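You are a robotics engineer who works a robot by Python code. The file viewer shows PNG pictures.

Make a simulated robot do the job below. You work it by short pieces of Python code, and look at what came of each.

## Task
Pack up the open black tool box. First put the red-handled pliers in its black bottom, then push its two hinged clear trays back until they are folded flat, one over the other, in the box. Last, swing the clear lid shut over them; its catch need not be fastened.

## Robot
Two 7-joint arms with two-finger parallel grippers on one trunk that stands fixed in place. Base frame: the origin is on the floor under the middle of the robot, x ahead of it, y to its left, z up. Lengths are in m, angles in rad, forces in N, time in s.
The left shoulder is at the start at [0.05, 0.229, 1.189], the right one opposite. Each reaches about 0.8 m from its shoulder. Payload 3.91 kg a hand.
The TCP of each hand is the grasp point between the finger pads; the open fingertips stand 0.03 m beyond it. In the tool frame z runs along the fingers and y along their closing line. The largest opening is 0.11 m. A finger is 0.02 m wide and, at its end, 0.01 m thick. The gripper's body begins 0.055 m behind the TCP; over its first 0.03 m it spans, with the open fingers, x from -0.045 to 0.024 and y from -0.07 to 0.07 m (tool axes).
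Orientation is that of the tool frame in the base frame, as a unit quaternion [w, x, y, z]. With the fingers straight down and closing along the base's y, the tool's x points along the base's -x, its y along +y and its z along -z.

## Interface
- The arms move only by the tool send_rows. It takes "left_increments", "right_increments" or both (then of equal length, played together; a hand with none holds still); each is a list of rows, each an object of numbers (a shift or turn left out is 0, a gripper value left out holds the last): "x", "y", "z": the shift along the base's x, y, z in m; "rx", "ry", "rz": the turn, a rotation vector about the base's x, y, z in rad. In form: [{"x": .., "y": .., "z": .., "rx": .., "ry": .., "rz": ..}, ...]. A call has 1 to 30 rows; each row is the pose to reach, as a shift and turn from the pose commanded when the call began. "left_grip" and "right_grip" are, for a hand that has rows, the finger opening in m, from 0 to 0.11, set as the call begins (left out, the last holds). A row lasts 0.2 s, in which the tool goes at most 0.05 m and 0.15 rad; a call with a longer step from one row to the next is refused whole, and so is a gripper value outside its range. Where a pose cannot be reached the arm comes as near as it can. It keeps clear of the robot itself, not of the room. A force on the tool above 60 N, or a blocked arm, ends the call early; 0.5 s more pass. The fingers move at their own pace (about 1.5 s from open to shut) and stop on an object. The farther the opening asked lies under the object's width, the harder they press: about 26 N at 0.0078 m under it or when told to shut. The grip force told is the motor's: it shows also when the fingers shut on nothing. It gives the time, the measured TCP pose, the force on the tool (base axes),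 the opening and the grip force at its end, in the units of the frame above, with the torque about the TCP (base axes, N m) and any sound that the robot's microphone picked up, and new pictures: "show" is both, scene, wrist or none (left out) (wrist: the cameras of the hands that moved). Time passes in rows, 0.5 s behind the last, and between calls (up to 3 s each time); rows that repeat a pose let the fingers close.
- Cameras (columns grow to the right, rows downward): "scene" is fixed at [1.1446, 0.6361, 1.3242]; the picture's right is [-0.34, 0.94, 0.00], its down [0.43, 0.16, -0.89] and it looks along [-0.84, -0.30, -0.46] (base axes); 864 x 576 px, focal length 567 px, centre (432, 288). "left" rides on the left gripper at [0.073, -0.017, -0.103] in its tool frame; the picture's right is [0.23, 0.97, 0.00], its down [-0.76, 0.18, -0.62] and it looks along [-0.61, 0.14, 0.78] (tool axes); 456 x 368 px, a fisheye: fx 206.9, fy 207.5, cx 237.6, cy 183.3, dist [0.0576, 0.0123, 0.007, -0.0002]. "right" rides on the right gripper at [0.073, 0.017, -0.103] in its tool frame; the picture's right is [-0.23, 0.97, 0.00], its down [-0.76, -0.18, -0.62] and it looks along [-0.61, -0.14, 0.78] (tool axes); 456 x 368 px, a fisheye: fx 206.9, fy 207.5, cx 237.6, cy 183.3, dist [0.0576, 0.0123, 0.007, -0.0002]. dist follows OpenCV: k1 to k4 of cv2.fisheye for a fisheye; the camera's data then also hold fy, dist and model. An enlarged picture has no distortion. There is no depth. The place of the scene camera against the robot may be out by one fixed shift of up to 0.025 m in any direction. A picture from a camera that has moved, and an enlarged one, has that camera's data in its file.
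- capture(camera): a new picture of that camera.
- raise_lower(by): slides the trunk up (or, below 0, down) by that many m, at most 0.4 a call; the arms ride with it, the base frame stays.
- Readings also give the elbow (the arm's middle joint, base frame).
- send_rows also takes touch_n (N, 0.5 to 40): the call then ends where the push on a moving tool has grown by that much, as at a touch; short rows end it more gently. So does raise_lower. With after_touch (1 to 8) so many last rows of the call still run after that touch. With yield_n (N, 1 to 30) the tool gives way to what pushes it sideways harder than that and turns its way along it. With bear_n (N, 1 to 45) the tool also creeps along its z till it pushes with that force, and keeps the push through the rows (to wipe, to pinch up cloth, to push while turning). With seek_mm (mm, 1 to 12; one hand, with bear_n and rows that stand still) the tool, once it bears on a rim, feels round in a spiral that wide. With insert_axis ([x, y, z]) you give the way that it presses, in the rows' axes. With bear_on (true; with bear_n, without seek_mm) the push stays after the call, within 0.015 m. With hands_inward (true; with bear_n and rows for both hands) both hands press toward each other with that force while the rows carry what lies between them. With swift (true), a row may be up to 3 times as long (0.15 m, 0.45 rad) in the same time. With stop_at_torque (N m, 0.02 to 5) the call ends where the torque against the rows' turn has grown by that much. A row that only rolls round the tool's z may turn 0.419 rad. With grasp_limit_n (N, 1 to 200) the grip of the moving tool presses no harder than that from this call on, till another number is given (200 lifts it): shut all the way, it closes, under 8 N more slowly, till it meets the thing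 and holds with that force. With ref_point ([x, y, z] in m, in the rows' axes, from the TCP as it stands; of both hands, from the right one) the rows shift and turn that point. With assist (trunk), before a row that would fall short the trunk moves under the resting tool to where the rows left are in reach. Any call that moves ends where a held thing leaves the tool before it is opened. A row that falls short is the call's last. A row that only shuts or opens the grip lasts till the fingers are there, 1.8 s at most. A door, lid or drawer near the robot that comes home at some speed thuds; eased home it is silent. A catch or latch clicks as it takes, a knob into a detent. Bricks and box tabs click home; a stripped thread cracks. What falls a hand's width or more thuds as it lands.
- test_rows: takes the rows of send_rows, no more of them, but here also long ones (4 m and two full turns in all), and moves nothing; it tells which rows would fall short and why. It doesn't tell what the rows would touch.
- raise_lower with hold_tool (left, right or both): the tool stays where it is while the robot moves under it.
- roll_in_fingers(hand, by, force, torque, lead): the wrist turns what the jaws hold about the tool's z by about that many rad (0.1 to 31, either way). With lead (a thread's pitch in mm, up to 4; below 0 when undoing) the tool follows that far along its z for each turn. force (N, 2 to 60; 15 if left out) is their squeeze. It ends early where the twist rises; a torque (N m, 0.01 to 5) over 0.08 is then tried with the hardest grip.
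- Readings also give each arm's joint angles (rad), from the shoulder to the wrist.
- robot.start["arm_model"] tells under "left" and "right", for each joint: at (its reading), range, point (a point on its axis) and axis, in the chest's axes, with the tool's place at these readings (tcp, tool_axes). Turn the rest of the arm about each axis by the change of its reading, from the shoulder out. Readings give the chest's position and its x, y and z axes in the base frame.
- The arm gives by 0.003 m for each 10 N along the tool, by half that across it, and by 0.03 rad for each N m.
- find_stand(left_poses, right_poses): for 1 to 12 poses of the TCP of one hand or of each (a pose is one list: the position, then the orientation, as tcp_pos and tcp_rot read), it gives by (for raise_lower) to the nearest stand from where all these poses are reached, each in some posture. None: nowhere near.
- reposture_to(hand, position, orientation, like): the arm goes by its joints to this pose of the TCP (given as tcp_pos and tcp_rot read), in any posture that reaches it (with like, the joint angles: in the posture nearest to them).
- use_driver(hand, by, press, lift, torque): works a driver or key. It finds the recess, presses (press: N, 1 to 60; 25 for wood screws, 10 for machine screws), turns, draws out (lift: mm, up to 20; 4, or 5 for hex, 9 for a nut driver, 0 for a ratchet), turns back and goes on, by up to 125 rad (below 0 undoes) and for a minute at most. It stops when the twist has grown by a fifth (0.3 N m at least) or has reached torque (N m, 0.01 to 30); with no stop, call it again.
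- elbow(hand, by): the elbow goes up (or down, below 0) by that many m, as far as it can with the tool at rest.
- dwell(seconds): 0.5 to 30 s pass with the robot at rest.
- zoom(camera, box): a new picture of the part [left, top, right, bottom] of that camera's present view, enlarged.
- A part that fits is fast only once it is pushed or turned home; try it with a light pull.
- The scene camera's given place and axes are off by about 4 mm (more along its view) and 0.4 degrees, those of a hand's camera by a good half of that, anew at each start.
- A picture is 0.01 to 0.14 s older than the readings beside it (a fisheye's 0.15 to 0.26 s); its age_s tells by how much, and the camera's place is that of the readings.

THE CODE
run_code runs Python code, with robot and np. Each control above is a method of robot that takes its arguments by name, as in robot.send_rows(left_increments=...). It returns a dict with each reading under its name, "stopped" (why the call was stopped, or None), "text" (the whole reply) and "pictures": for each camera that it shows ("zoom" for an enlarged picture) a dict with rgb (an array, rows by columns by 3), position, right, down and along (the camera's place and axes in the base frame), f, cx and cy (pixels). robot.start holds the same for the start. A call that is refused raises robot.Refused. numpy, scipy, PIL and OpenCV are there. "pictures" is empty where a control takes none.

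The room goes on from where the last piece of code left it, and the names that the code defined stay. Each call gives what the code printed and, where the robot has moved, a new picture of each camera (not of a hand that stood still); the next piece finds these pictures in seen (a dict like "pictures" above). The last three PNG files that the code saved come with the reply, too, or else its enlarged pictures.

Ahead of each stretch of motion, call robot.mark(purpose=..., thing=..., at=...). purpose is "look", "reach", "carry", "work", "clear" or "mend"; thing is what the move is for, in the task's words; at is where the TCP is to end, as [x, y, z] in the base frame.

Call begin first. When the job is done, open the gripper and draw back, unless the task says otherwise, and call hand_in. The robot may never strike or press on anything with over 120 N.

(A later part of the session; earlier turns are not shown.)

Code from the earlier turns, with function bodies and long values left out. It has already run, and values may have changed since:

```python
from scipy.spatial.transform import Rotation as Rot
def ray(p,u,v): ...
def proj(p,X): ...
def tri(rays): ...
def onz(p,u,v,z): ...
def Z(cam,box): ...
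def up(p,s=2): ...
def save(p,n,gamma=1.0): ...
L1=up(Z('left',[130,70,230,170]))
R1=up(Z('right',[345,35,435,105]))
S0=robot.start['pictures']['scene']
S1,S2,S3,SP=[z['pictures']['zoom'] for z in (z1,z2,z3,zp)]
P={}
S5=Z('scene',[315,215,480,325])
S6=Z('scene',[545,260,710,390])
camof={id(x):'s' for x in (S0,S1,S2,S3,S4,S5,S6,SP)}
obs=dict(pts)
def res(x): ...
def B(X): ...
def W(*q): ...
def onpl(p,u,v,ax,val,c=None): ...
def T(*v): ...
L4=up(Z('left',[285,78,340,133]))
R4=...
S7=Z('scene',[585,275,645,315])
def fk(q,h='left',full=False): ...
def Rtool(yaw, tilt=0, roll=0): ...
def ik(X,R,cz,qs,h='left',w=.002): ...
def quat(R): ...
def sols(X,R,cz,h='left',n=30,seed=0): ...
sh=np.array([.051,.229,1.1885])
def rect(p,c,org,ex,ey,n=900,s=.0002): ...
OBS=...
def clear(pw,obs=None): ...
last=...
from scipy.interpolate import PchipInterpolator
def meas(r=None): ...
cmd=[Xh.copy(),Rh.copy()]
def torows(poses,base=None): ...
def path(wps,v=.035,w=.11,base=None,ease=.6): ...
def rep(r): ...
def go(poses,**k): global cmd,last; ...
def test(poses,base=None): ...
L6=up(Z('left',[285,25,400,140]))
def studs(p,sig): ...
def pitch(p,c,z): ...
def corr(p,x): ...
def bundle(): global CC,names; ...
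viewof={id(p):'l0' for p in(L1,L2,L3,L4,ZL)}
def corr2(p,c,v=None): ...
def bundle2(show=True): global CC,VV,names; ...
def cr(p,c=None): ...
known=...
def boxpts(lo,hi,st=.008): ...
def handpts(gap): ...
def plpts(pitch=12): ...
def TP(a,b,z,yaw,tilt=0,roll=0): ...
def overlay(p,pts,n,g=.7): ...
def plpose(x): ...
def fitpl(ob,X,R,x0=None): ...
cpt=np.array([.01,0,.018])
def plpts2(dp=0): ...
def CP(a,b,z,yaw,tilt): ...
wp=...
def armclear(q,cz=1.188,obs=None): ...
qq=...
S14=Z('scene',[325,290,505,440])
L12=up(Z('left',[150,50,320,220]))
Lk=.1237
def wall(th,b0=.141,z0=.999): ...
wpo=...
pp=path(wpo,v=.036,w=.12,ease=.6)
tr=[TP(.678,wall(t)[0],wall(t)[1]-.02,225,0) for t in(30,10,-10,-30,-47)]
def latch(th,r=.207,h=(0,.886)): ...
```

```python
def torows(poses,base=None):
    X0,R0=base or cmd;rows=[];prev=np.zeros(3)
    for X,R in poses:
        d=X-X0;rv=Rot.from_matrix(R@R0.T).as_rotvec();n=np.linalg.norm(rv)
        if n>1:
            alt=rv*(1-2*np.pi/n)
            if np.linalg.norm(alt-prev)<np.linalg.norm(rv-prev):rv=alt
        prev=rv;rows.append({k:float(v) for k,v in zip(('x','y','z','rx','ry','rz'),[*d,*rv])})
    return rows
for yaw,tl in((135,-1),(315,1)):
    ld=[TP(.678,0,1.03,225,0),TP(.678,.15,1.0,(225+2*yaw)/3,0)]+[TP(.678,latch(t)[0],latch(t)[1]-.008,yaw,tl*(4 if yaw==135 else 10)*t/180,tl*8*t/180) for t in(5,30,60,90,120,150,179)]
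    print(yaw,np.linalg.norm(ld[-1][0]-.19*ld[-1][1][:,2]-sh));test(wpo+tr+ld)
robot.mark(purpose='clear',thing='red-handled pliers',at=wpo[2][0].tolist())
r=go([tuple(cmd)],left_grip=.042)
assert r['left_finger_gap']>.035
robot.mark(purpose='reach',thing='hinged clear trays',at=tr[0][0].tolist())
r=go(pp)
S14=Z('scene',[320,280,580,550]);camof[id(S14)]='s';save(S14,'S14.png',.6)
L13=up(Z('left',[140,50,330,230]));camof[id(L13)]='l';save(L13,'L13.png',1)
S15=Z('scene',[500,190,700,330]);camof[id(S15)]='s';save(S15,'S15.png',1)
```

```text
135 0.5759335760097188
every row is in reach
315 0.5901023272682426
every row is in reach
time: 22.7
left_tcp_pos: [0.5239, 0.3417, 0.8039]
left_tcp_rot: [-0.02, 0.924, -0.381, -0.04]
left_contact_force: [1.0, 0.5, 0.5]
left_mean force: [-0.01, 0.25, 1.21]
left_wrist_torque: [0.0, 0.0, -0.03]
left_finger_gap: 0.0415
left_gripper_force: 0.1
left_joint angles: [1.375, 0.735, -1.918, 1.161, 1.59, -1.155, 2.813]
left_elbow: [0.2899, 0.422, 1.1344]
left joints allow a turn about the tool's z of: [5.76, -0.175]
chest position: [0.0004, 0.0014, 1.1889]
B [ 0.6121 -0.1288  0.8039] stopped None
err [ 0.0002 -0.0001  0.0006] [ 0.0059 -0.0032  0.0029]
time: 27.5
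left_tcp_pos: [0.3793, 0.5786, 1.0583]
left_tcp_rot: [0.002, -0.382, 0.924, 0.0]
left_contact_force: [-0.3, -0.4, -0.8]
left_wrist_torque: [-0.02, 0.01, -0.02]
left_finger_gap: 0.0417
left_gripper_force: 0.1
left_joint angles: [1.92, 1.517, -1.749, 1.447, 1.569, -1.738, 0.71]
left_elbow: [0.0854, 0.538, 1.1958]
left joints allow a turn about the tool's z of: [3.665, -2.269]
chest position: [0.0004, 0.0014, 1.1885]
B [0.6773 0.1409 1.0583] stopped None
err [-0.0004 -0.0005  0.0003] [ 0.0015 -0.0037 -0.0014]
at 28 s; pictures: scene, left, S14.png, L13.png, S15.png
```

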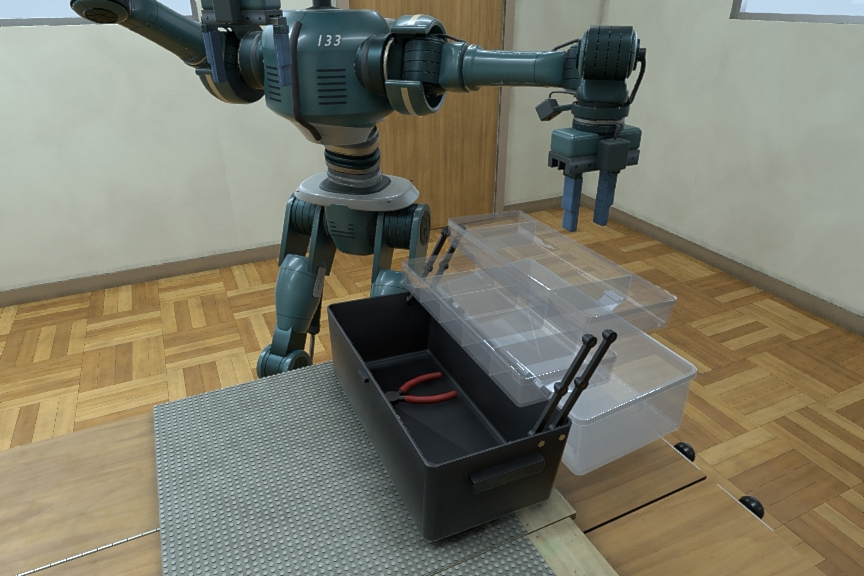

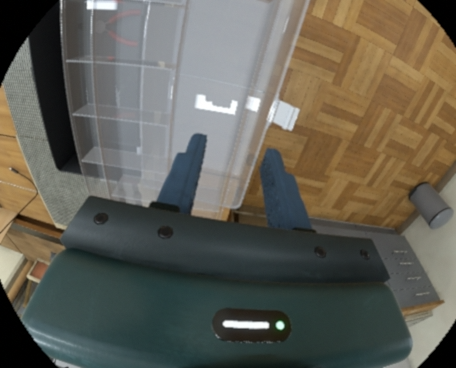

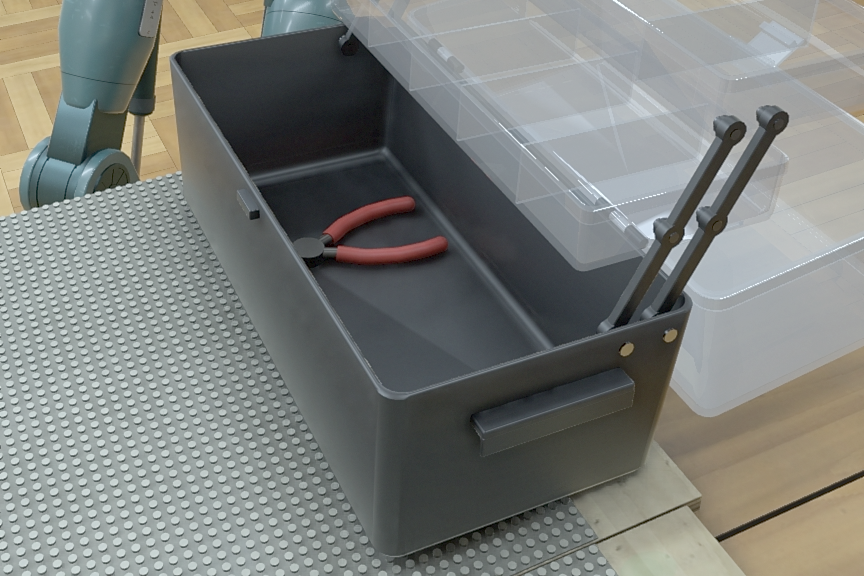

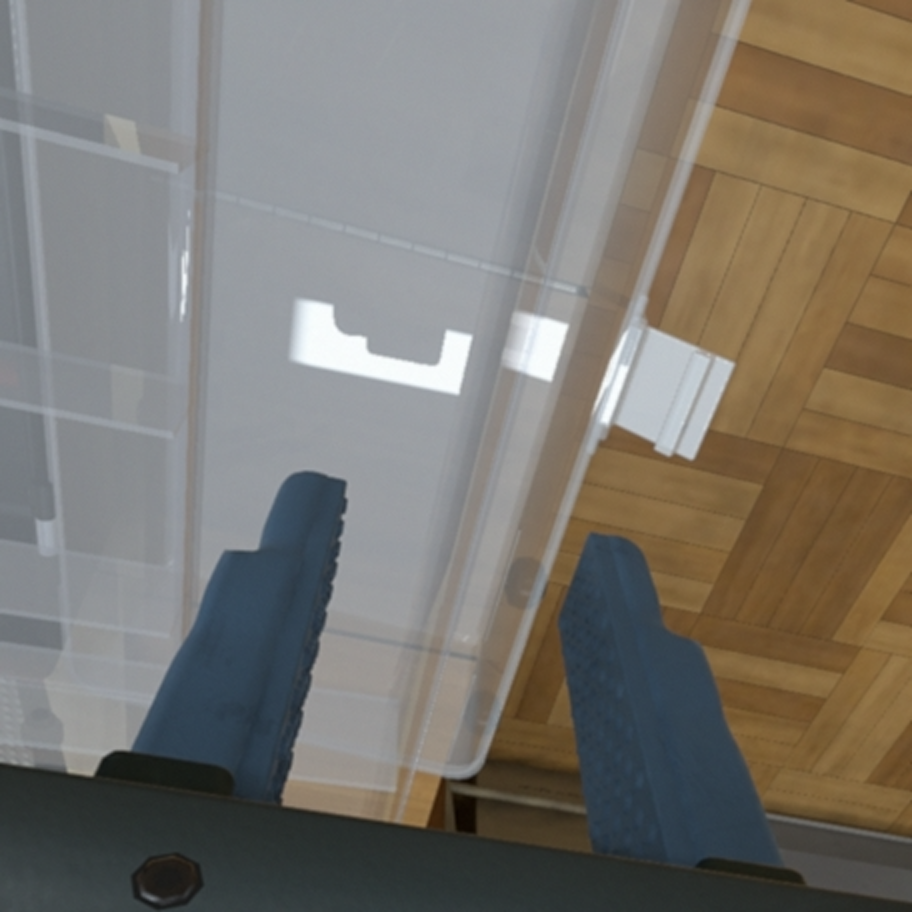

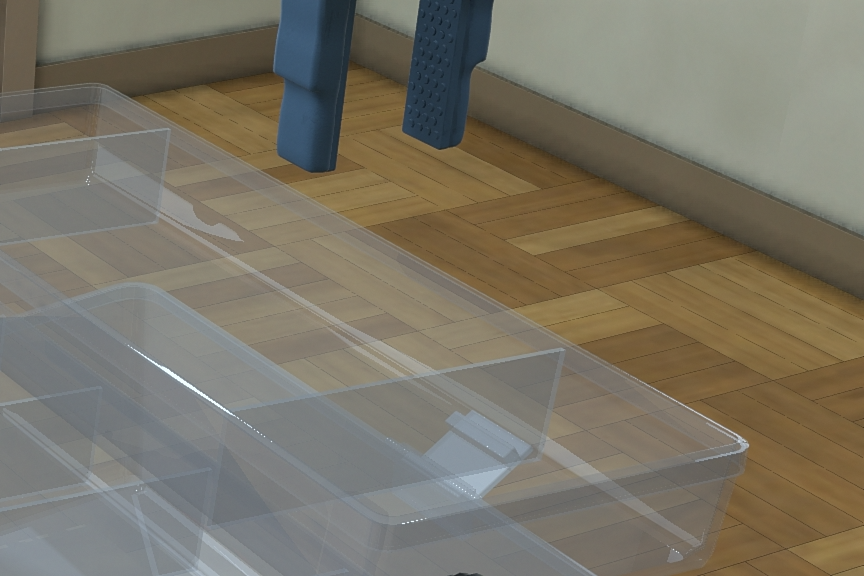

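```python
pose4=meas();viewof[id(L13)]='l4'
obs['latch1']=[(L4,478,376),(S7,356,210),(R4,884,558),(L13,734,364)]
obs['latch2']=[(L4,535,552),(S7,560,335),(R4,897,615),(L13,694,460)]
obs['hingeF']=obs['hingeF']+[(L13,46,537)]
obs['udiv2']=[(S15,563,349),(L13,478,657)]
known+=[(S15,402,129,pose4,[.01,.0208,.03]),(S15,438,149,pose4,[-.01,.0208,.03]),(S15,336,170,pose4,[-.01,-.0208,.03]),(L13,591,533,pose4,[.01,.0208,.03]),(L13,558,620,pose4,[-.01,.0208,.03]),(L13,347,482,pose4,[.01,-.0208,.03])]
bundle2(False)
for n in('udiv1','udiv2','latch1','latch2','hingeF','pinF','pinR','topF','topR','farmidF','farmidR','matNL'):print(n,B(P[n]),np.round(tri([ray(cr(p),u,v) for p,u,v in obs[n]])[1],4))
print('hinge near',T((L1,768,417),(R1,387,601),(S5,737,470)))
print('rim',onpl(L13,612,0,2,1.0),onpl(L13,630,0,2,1.0),onpl(S15,747,443,0,.845),onpl(S15,745,468,0,.845),onpl(S15,712,562,0,.842))
print('lid',onpl(S6,738,485,0,.864),onpl(S6,735,520,0,.864),onpl(S2,662,400,0,.858),onpl(S2,368,533,0,.858),onpl(L13,750,0,2,.90),onpl(L13,487,760,2,.90))
```

```text
{'s': array([-0.004 , -0.0015,  0.0145, -0.008 , -0.0007,  0.0051, -0.0002]), 'l': array([ 0.0027, -0.0004,  0.0022,  0.0063,  0.0005,  0.0013, -0.004 ]), 'r': array([ 0.0008, -0.0009, -0.0001,  0.0005, -0.0048, -0.0058, -0.0019])} {'l0': array([ 0.    ,  0.0002, -0.0005,  0.0004,  0.0022,  0.0008]), 'l1': array([ 0.0001, -0.0006,  0.0002,  0.0077, -0.0019,  0.0067]), 'l2': array([ 0.0001, -0.0004,  0.0001,  0.0018,  0.0013, -0.0008]), 'l3': array([-0.0002,  0.001 , -0.0004, -0.0027, -0.0003, -0.0007]), 'l4': array([-0.0002,  0.0001, -0.0005,  0.0006, -0.0024, -0.0074])} -0.0017178745280298062 98.25767722727485
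udiv1 [0.565  0.1411 0.9979] [0.0003 0.0003]
udiv2 [0.7473 0.1687 0.9805] [0.0076 0.0076]
latch1 [0.6633 0.2191 0.9066] [0.0001 0.0003 0.0002 0.0004]
latch2 [0.6947 0.2188 0.9072] [0.0002 0.0003 0.0001 0.0004]
hingeF [0.7892 0.0012 0.885 ] [0.0002 0.0005 0.0004 0.0001 0.0003]
pinF [ 0.4907 -0.0492  0.8721] [0.0004 0.0003 0.0002]
pinR [ 0.4907 -0.0209  0.8699] [0.0004 0.0003 0.0003]
topF [0.5021 0.0146 0.9785] [0.0001 0.0001]
topR [0.5027 0.0428 0.9767] [0. 0.]
farmidF [ 0.8416 -0.0175  0.9277] [0.0003 0.0002 0.0002]
farmidR [0.842  0.0109 0.9253] [0.0001 0.0001]
matNL [ 0.4548 -0.0697  0.763 ] [0.0004 0.0007 0.0004]
hinge near (array([0.5691, 0.0007, 0.8852]), array([0.0007, 0.0005, 0.0004]))
rim [0.596  0.1442 1.    ] [0.5954 0.1469 1.    ] [0.845  0.1436 1.0005] [0.845  0.1451 0.992 ] [0.842  0.1439 0.9594]
lid [0.864  0.1845 0.8982] [0.864  0.1871 0.8852] [0.858  0.1906 0.7947] [0.858  0.0223 0.7853] [0.5836 0.1885 0.9   ] [0.8487 0.1886 0.9   ]
at 28 s; pictures: none, as the robot has not moved
```

```python
obs.pop('udiv2');bundle2(False)
wi,wo=onpl(L13,612,0,2,.999)[1],onpl(L13,630,0,2,.999)[1];bw=(wi+wo)/2;print(wi,wo)
assert .139<bw<.148
th0=30.7
def wall(th):
    t=np.radians(th);return bw+Lk*(np.sin(t)-np.sin(np.radians(th0))),.999+Lk*(np.cos(t)-np.cos(np.radians(th0)))
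st=TP(.678,bw,.981,225,0)
robot.mark(purpose='reach',thing='hinged clear trays',at=st[0].tolist())
r=go(path([st],v=.018),left_grip=.022)
assert not r['stopped'] and np.linalg.norm(r['left_contact_force'])<2.5
robot.mark(purpose='work',thing='hinged clear trays',at=TP(.678,-.017,.966,225,0)[0].tolist())
pp=[TP(.678,wall(t)[0]-.002,wall(t)[1]-.018,225,0) for t in(30,28.5,26,22.5,18.5,14,9.5,5,1,-2)]
r=go(pp,left_grip=.009)
S15=Z('scene',[400,190,720,560]);camof[id(S15)]='s';save(S15,'S15.png',.8)
```

```text
{'s': array([-0.0041, -0.002 ,  0.0133, -0.0085, -0.0005,  0.0049,  0.0007]), 'l': array([ 0.0026, -0.0005,  0.0023,  0.0059,  0.0006,  0.0014, -0.0041]), 'r': array([ 0.0008, -0.0009, -0.0001,  0.0005, -0.0048, -0.0057, -0.0021])} {'l0': array([ 0.0001,  0.0002, -0.0005,  0.0007,  0.0021,  0.0008]), 'l1': array([ 0.0001, -0.0005,  0.0002,  0.0081, -0.0021,  0.0066]), 'l2': array([ 0.0001, -0.0004,  0.0001,  0.0018,  0.0013, -0.0008]), 'l3': array([-0.0002,  0.001 , -0.0004, -0.0027, -0.0003, -0.0007]), 'l4': array([-0.0004, -0.0001, -0.0004,  0.0006, -0.0023, -0.0067])} -0.0017751584888111365 60.940424002438625
0.1441917859851116 0.14683825314904586
time: 28.8
left_tcp_pos: [0.3766, 0.5822, 1.0074]
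left_tcp_rot: [0.002, -0.382, 0.924, 0.0]
left_contact_force: [-0.8, -0.8, -0.1]
left_wrist_torque: [0.02, -0.02, -0.01]
left_finger_gap: 0.0215
left_gripper_force: 0.1
left_joint angles: [1.819, 1.543, -1.796, 1.466, 1.576, -1.592, 0.707]
left_elbow: [0.0762, 0.5383, 1.1909]
left joints allow a turn about the tool's z of: [3.665, -2.269]
chest position: [0.0004, 0.0014, 1.1885]
B [0.678  0.1454 1.0074] stopped None
err [ 0.0001 -0.0001 -0.0016] [ 0.0015 -0.0037 -0.0014]
time: 31.2
left_tcp_pos: [0.425, 0.5334, 1.0252]
left_tcp_rot: [0.002, -0.382, 0.924, 0.0]
left_contact_force: [0.6, 0.2, 0.7]
left_wrist_torque: [-0.02, 0.01, 0.03]
left_finger_gap: 0.0092
left_gripper_force: 0.4
left_joint angles: [1.874, 1.384, -1.854, 1.447, 1.625, -1.59, 0.84]
left_elbow: [0.1272, 0.529, 1.208]
left joints allow a turn about the tool's z of: [3.84, -2.094]
chest position: [0.0004, 0.0012, 1.1905]
B [0.6777 0.0767 1.0252] stopped None
err [-0.0006  0.0002 -0.0011] [ 0.0015 -0.0037 -0.0014]
at 31 s; pictures: scene, left, S15.png
```

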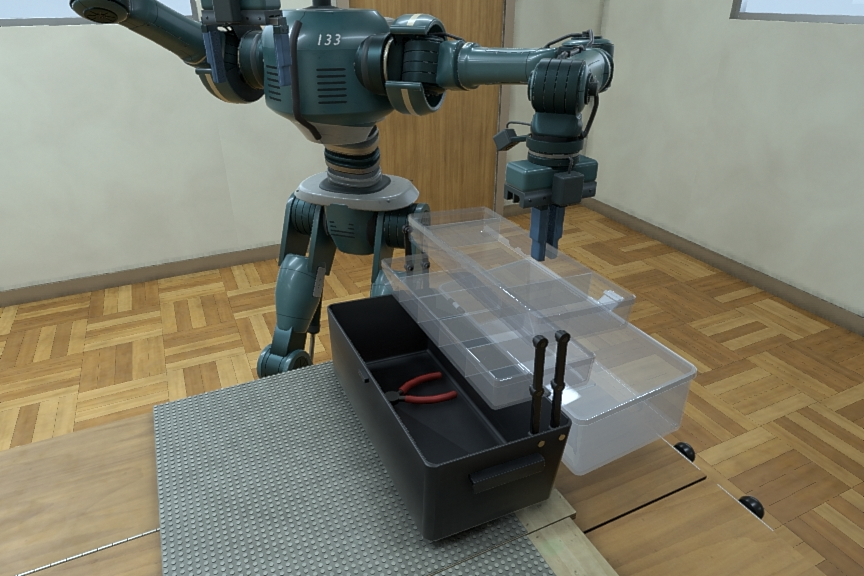

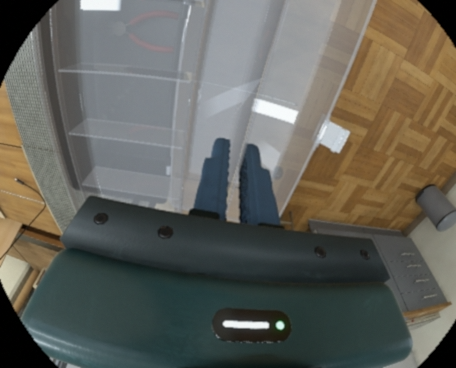

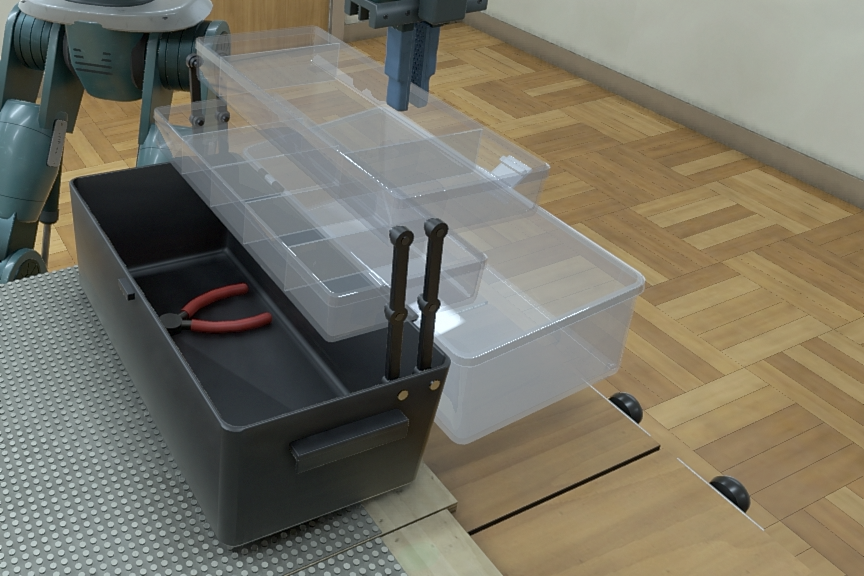

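```python
pp=[TP(.678,wall(t)[0],wall(t)[1]-.018,225,0) for t in(-5,-9,-13.5,-18,-22.5,-27,-31,-34.5,-37.5,-40,-42,-43.5,-44.5)]
r=go(pp)
S15=Z('scene',[310,190,720,560]);camof[id(S15)]='s';save(S15,'S15.png',.8)
S16=Z('scene',[415,315,595,485]);camof[id(S16)]='s';save(S16,'S16.png',.7)
L14=up(Z('left',[190,100,290,200]));camof[id(L14)]='l';save(L14,'L14.png',1)
```

```text
time: 34.2
left_tcp_pos: [0.4831, 0.4764, 0.9906]
left_tcp_rot: [0.002, -0.383, 0.924, -0.001]
left_contact_force: [0.6, -0.1, 0.7]
left_wrist_torque: [-0.04, 0.02, -0.04]
left_finger_gap: 0.0095
left_gripper_force: 0.8
left_joint angles: [1.749, 1.182, -1.85, 1.367, 1.66, -1.47, 0.956]
left_elbow: [0.1816, 0.507, 1.2087]
left joints allow a turn about the tool's z of: [3.84, -1.92]
chest position: [0.0004, 0.0011, 1.1905]
B [ 0.6785 -0.0047  0.9906] stopped None
err [ 0.0006  0.0001 -0.0003] [-0.0003 -0.0045  0.0005]
at 34 s; pictures: scene, left, S15.png, S16.png, L14.png
```

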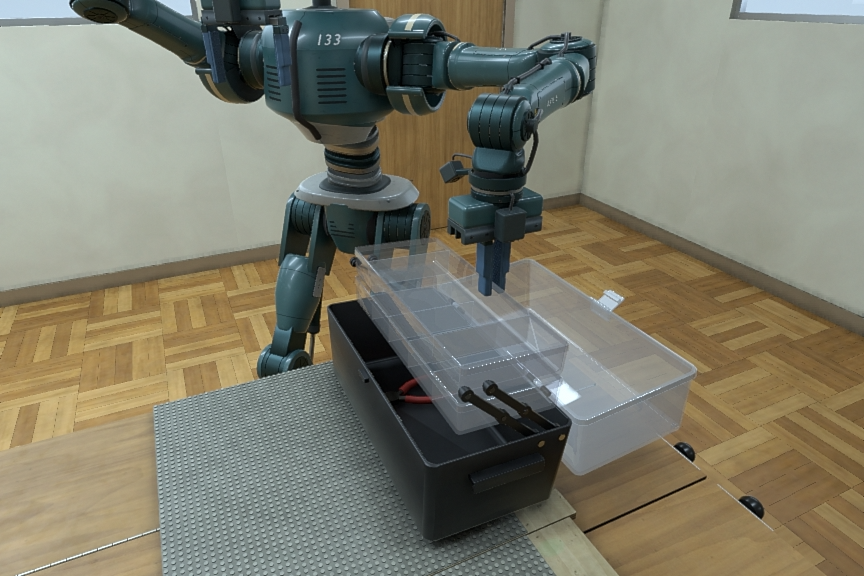

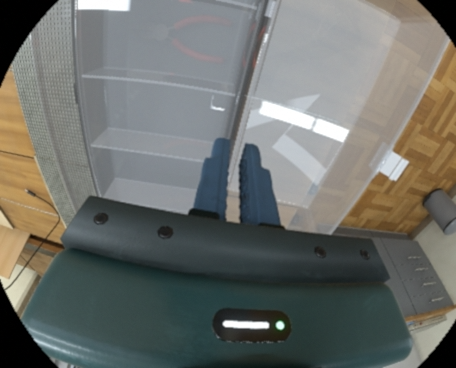

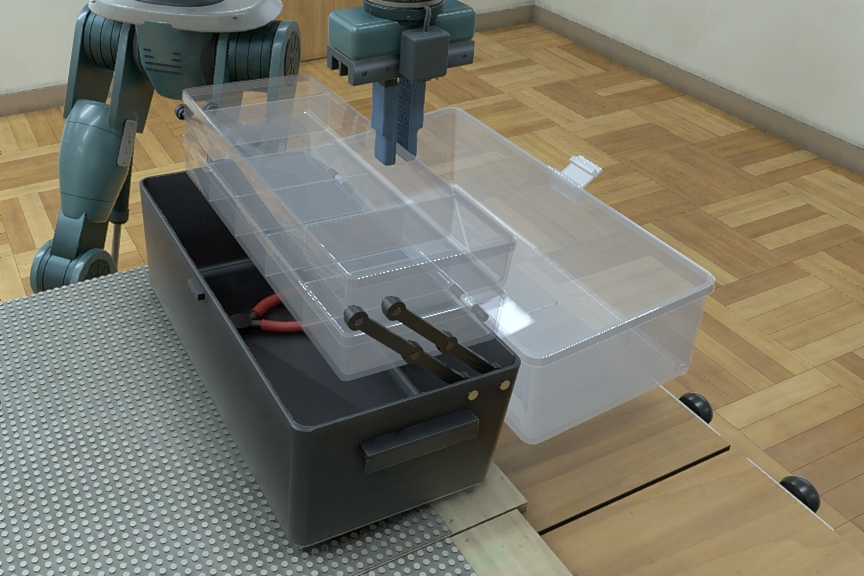

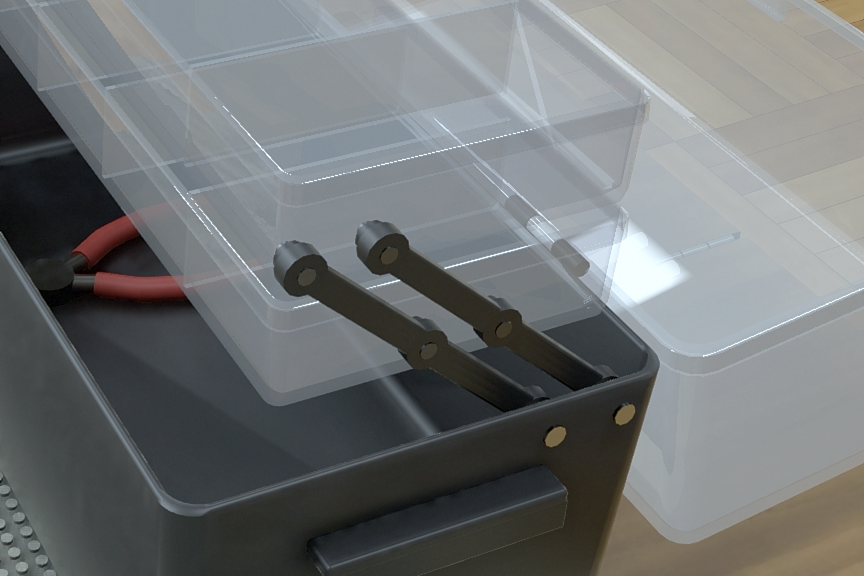

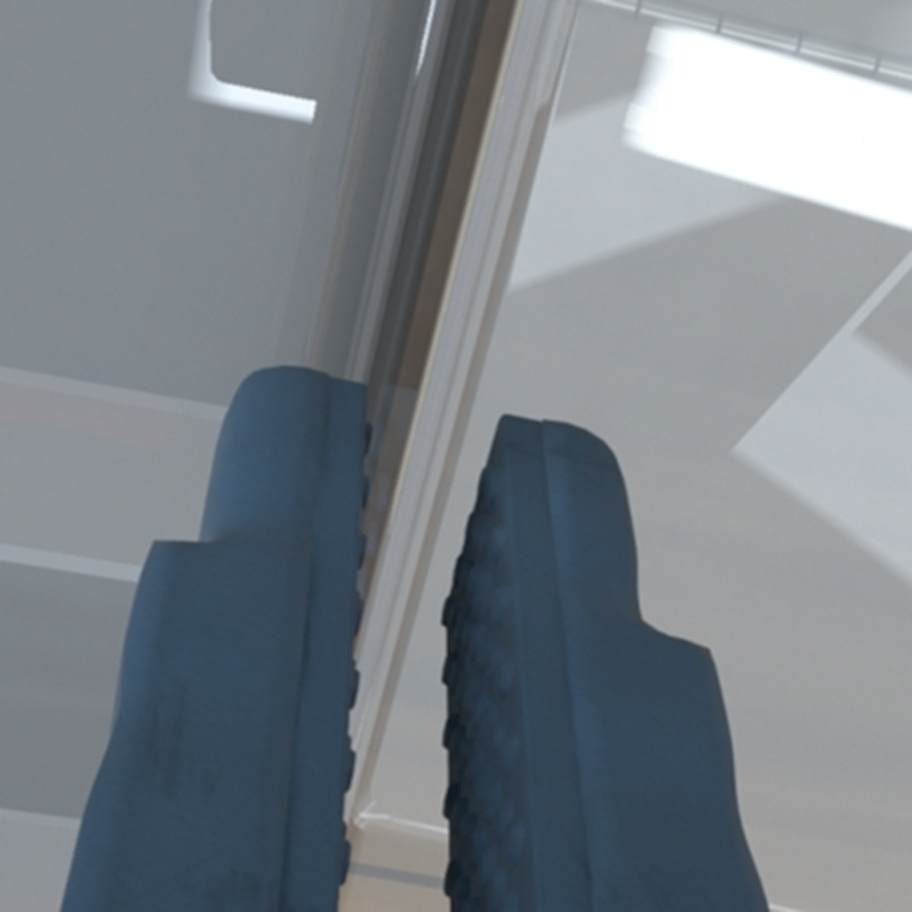

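```python
def linkang(p,top,pin):
    a=onpl(p,*top,0,.8555);b=onpl(p,*pin,0,.867);d=a-b;return a,b,np.degrees(np.arctan2(d[1],d[2]))
print(linkang(S16,(389,255),(625,413)))
pp=[TP(.678,wall(t)[0],wall(t)[1]-.018,225,0) for t in(-45.5,-46.5,-47.5,-48.5)]
r=go(pp,touch_n=2.5)
S17=Z('scene',[415,315,595,485]);camof[id(S17)]='s';save(S17,'S17.png',.7)
L14=up(Z('left',[190,100,290,200]));camof[id(L14)]='l';save(L14,'L14.png',1)
```

```text
(array([ 0.8555, -0.1076,  0.959 ]), array([ 0.867 , -0.0188,  0.8712]), np.float64(-45.30670253342993))
time: 35.3
left_tcp_pos: [0.4864, 0.4726, 0.9835]
left_tcp_rot: [0.002, -0.383, 0.924, 0.0]
left_contact_force: [0.3, 0.5, 0.8]
left_wrist_torque: [0.02, -0.03, -0.03]
left_finger_gap: 0.0092
left_gripper_force: 0.1
left_joint angles: [1.733, 1.166, -1.85, 1.36, 1.66, -1.456, 0.963]
left_elbow: [0.1884, 0.504, 1.2085]
left joints allow a turn about the tool's z of: [3.84, -1.92]
chest position: [0.0005, 0.0012, 1.1905]
B [ 0.6781 -0.0098  0.9835] stopped None
err [-0.0003  0.0005 -0.0011] [ 0.0015 -0.0037  0.0005]
at 35 s; pictures: scene, left, S17.png, L14.png
```

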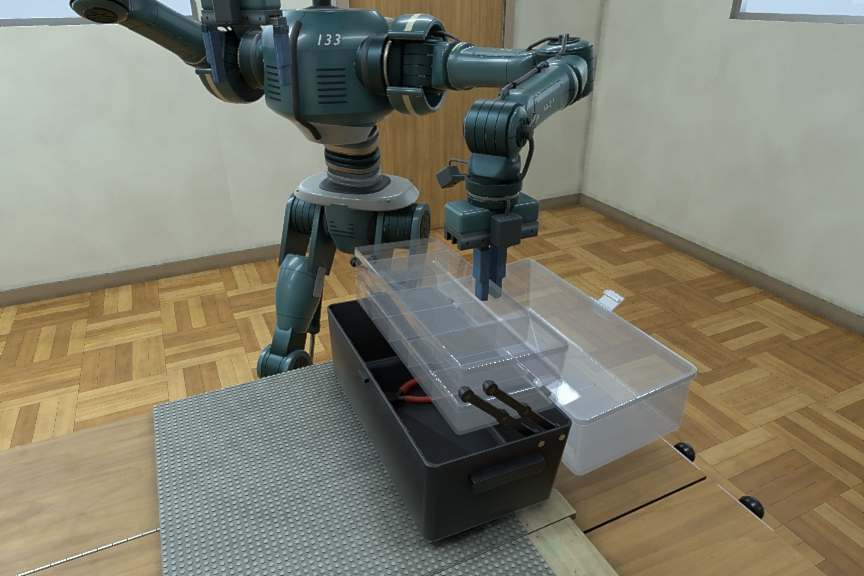

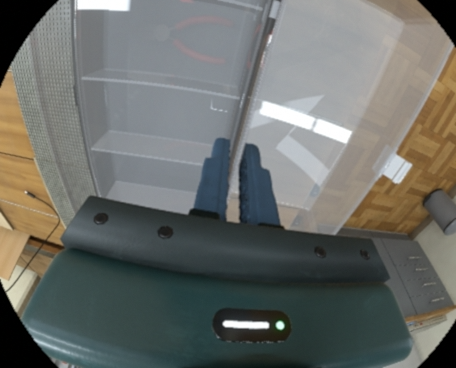

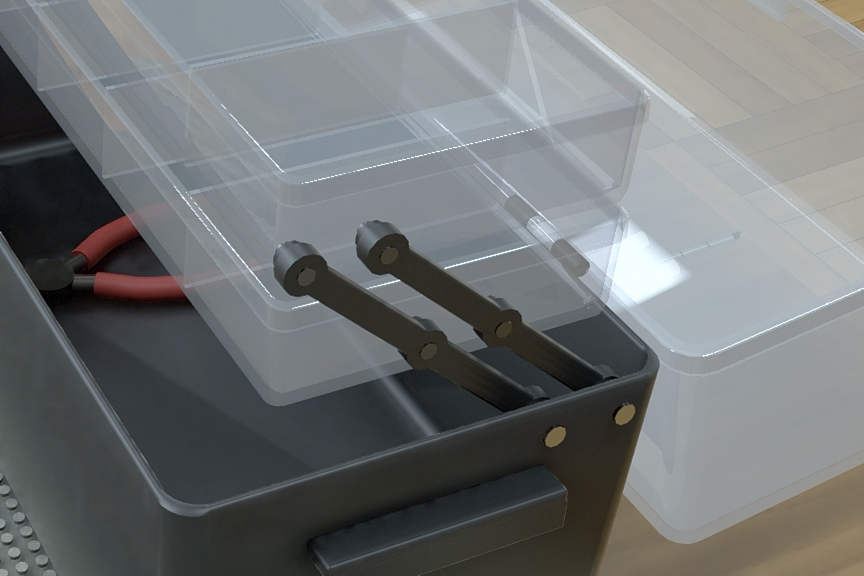

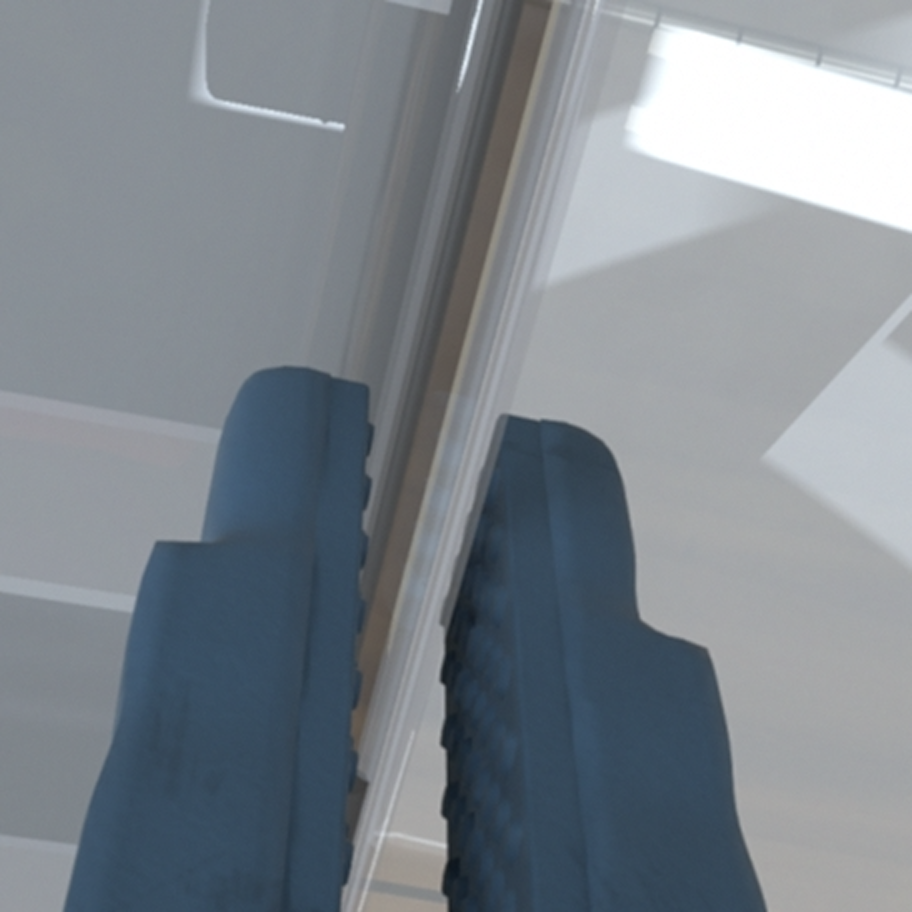

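```python
print('tipN',B(P['latch1']),'tipF',B(P['latch2']),'hinge',B(P['hingeF']))
print('hook',T((L4,396,420),(S7,262,247),(R4,833,592)),T((L4,488,585),(S7,503,338),(R4,872,634)))
print('root',onpl(L13,648,327,0,.6633),onpl(L13,612,424,0,.6947),onpl(S7,385,515,0,.6947))
print('lid',onpl(S6,738,485,0,.864),onpl(S2,662,400,0,.858),onpl(S2,368,533,0,.858),onpl(S2,520,460,0,.861))
print('lid near top corner',T((R1,174,425),(L6,610,634)), onpl(R4,385,455,0,.499),onpl(R4,77,810,0,.499))
S18=Z('scene',[425,140,525,215]);camof[id(S18)]='s';X,R=meas();pose5=(X,R)
overlay(S18,X+np.array([[x_,y_,z_] for x_ in(.06,.08,.1) for y_ in(-.017,) for z_ in(-.09,-.1,-.11,-.12,-.13)])@R.T,'S18.png')
S19=Z('scene',[580,275,650,325]);camof[id(S19)]='s';save(S19,'S19.png',1.3)
L15=up(Z('left',[365,138,425,198]));camof[id(L15)]='l';save(L15,'L15.png',1.2)
```

```text
tipN [0.6634 0.2191 0.9067] tipF [0.6948 0.2189 0.9073] hinge [0.7891 0.0012 0.8851]
hook (array([0.6629, 0.2069, 0.9048]), array([0.0009, 0.0001, 0.0009])) (array([0.6946, 0.2108, 0.9085]), array([0.0009, 0.0002, 0.0008]))
root [0.6633 0.1941 0.8903] [0.6947 0.193  0.8925] [0.6947 0.1987 0.8906]
lid [0.864  0.1851 0.8981] [0.858  0.1912 0.7945] [0.858  0.0227 0.785 ] [0.861  0.1023 0.7966]
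lid near top corner (array([0.4854, 0.0165, 0.8385]), array([0.0145, 0.0145])) [0.499  0.1854 0.7986] [0.499  0.016  0.7965]
at 35 s; pictures: S18.png, S19.png, L15.png
```

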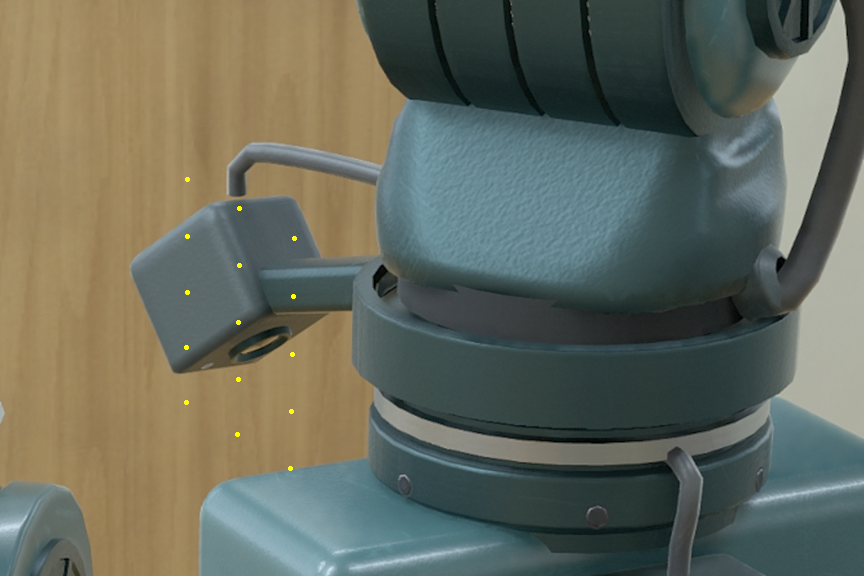

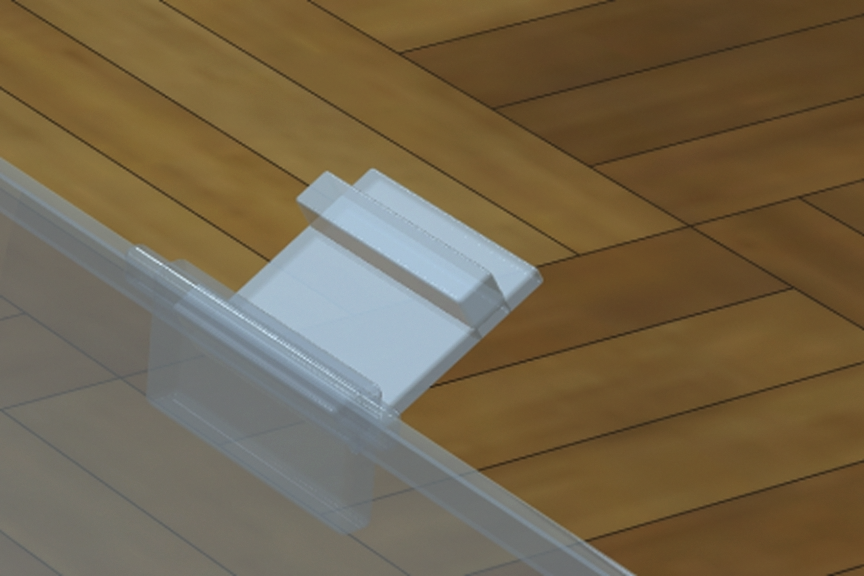

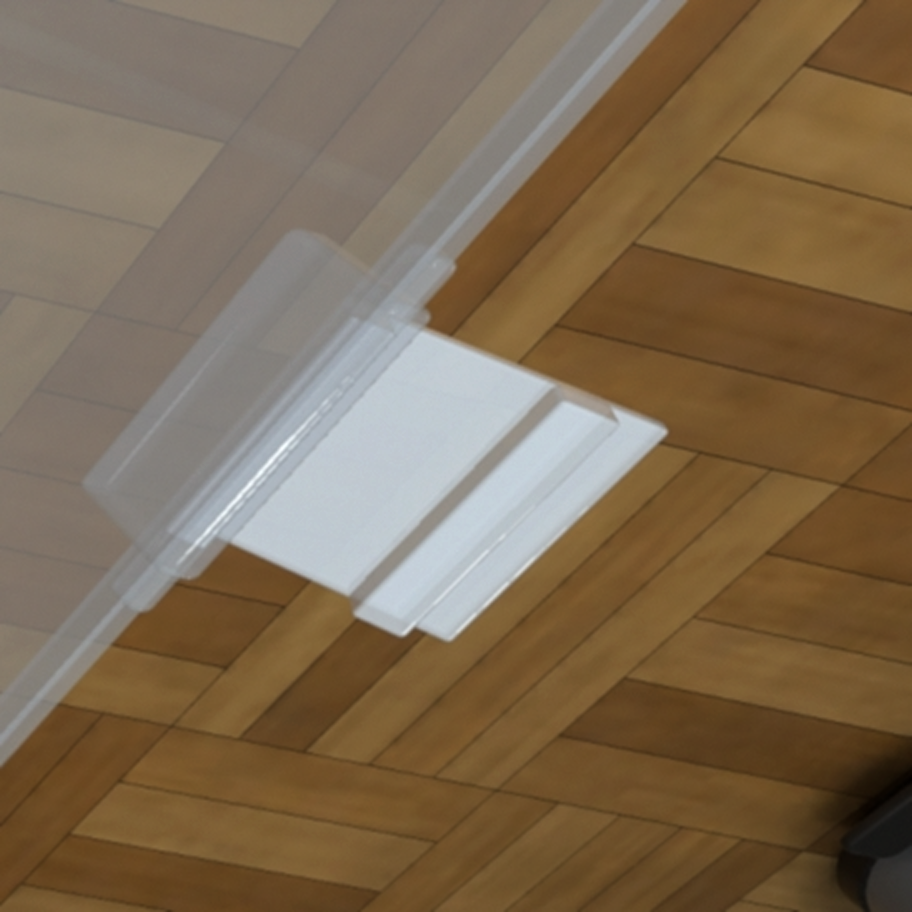

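```python
H0=np.array([.001,.8852]);tip0=np.array([.219,.907]);AC=.679
def rot2(t): t=np.radians(t);return np.array([[np.cos(t),-np.sin(t)],[np.sin(t),np.cos(t)]])
def lidclear(pw,th,H=H0):
    pb=B(pw);l=(pb[:,1:]-H)@rot2(th+4.1);q=np.c_[pb[:,0],l]
    d=np.maximum(np.array([.493,.002,-.104])-q,q-np.array([.865,.187,0]));return round(float((np.linalg.norm(np.maximum(d,0),axis=1)+np.minimum(d.max(1),0)).min()),3)
gp=np.array([-.001,0,.013])
lean=PchipInterpolator([0,30,100,125,150,176,190],[25,20,20,15,4,-9,-12]);rol=PchipInterpolator([0,135,176,190],[0,0,6,7])
def LP(th,H=H0,tip=None,dr=0,ln=None):
    tip=tip0 if tip is None else tip;v=rot2(th)@(tip-H0);v=v*(1+dr/np.linalg.norm(v));p=H+v
    R=Rtool(135,float(lean(th)) if ln is None else ln,-float(rol(th)));return W(AC,*p)-R@gp,R
qq=np.array(last['left_joint angles']);qq[6]-=2
for th in(0,15,30,50,70,90,110,125,140,150,160,168,176):
    H=H0 if th<140 else np.array([-.005,.889]);X,R=LP(th,H);qq,e=ik(X,R,1.19,qq);ps=fk(qq,full=True)[2]+[0,0,1.19];t=np.linspace(0,1,20)[:,None]
    print(th,B(X).round(3),lidclear(X+handpts(.031)@R.T,th,H),lidclear(ps[3]+t*(ps[5]-ps[3]),th,H),round(np.linalg.norm(X-.19*R[:,2]-sh),3),qq.round(2),round(e,4))
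Xl,Rl=LP(0)
wpl=[TP(.678,-.007,1.005,225,0),TP(.679,.03,1.022,212,3),TP(.679,.13,1.0,172,14),(Xl-.04*Rl[:,2],Rl)]
pp=path(wpl,v=.033,w=.115,ease=.6);print(len(pp))
OBS['upper']=(np.array([.512,-.137,.895]),np.array([.845,-.004,.989]));OBS.pop('lower',None)
print([clear(X+handpts(.05)@R.T) for X,R in pp])
test(wpl+[LP(t) for t in(0,15,30,50,70,90,110,125,140,150,160,168)]+[LP(176,np.array([-.005,.889]))])
```

```text
0 [0.679 0.225 0.918] 0.016 0.226 0.523 [ 1.75  1.73 -2.05  1.22  2.1  -1.19 -1.45] 0.0
15 [0.679 0.212 0.974] 0.015 0.23 0.507 [ 1.79  1.75 -1.87  1.32  1.91 -1.36 -1.27] 0.0
30 [0.679 0.184 1.025] 0.014 0.233 0.497 [ 1.85  1.71 -1.75  1.38  1.83 -1.5  -1.12] 0.0
50 [0.679 0.13  1.078] 0.017 0.235 0.491 [ 1.91  1.61 -1.68  1.41  1.81 -1.6  -0.95] 0.0
70 [0.679 0.06  1.109] 0.015 0.219 0.491 [ 1.93  1.46 -1.66  1.41  1.82 -1.6  -0.8 ] 0.0
90 [ 0.679 -0.015  1.115] 0.013 0.19 0.498 [ 1.9   1.28 -1.67  1.37  1.84 -1.53 -0.68] 0.0
110 [ 0.679 -0.089  1.095] 0.016 0.164 0.512 [ 1.83  1.1  -1.69  1.29  1.84 -1.44 -0.6 ] 0.0
125 [ 0.679 -0.138  1.064] 0.019 0.146 0.53 [ 1.77  0.94 -1.72  1.18  1.81 -1.41 -0.56] 0.0
140 [ 0.679 -0.183  1.025] 0.02 0.131 0.556 [ 1.7   0.74 -1.76  0.99  1.79 -1.41 -0.55] 0.0
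150 [ 0.679 -0.203  0.992] 0.018 0.123 0.571 [ 1.65  0.62 -1.8   0.86  1.75 -1.4  -0.55] 0.0
160 [ 0.678 -0.217  0.956] 0.011 0.115 0.585 [ 1.59  0.49 -1.84  0.72  1.71 -1.4  -0.56] 0.0
168 [ 0.678 -0.223  0.926] 0.007 0.109 0.596 [ 1.52  0.38 -1.87  0.57  1.69 -1.4  -0.6 ] 0.0
176 [ 0.678 -0.225  0.895] 0.003 0.103 0.606 [ 1.45  0.27 -1.89  0.39  1.67 -1.39 -0.66] 0.0
21
[('upper', -0.018), ('upper', -0.0), ('upper', 0.014), ('upper', 0.023), ('upper', 0.029), ('upper', 0.032), ('upper', 0.035), ('upper', 0.043), ('upper', 0.053), ('upper', 0.066), ('upper', 0.081), ('upper', 0.097), ('lid', 0.092), ('lid', 0.085), ('lid', 0.076), ('lid', 0.066), ('lid', 0.056), ('lid', 0.052), ('lid', 0.048), ('lid', 0.047), ('lid', 0.049)]
every row is in reach
at 35 s; pictures: scene
```

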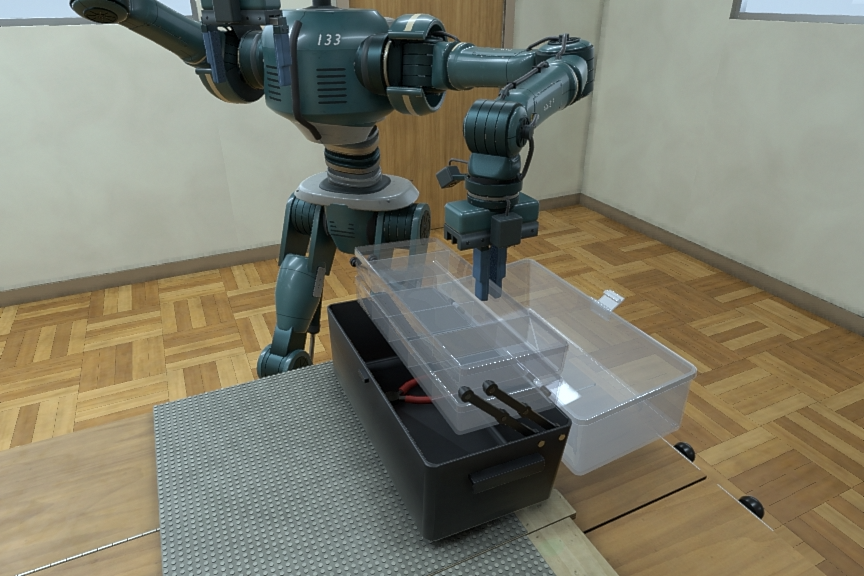

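```python
gp=np.array([-.001,0,.0145]);Xl,Rl=LP(0)
wpl[-1]=(Xl-.035*Rl[:,2],Rl);pp=path(wpl,v=.033,w=.115,ease=.6)
robot.mark(purpose='reach',thing='clear lid',at=Xl.tolist())
r=go(pp,left_grip=.052)
def lidviews(box=None,extra=None):
    global LL,SS
    X,R=meas();u,v=proj(cr(S0),X+R@gp)[0]
    SS=Z('scene',box or [int(max(u-60,0)),int(max(v-45,0)),int(u+60),int(v+45)]);camof[id(SS)]='s';viewof.pop(id(SS),None)
    LL=up(Z('left',[185,90,295,200]));camof[id(LL)]='l';viewof.pop(id(LL),None)
    e=np.array([X+R@gp]) if extra is None else extra
    overlay(SS,e,'SS.png',1);overlay(LL,e,'LL.png',1)
lidviews(extra=np.array([P['latch1'],P['latch2']]))
```

```text
time: 39.9
left_tcp_pos: [0.3102, 0.6487, 0.9513]
left_tcp_rot: [0.2, 0.374, 0.902, -0.082]
left_contact_force: [0.0, 0.0, 0.3]
left_wrist_torque: [0.0, 0.02, -0.03]
left_finger_gap: 0.0512
left_gripper_force: 0.0
left_joint angles: [1.911, 1.78, -2.025, 1.22, 1.983, -1.342, -1.408]
left_elbow: [0.0095, 0.5377, 1.1656]
left joints allow a turn about the tool's z of: [1.571, -4.363]
chest position: [0.0001, 0.0006, 1.1896]
B [0.678  0.2394 0.9513] stopped None
err [ 0.0004 -0.0017 -0.0001] [ 0.0016 -0.0007 -0.0003]
at 40 s; pictures: scene, left, SS.png, LL.png
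```

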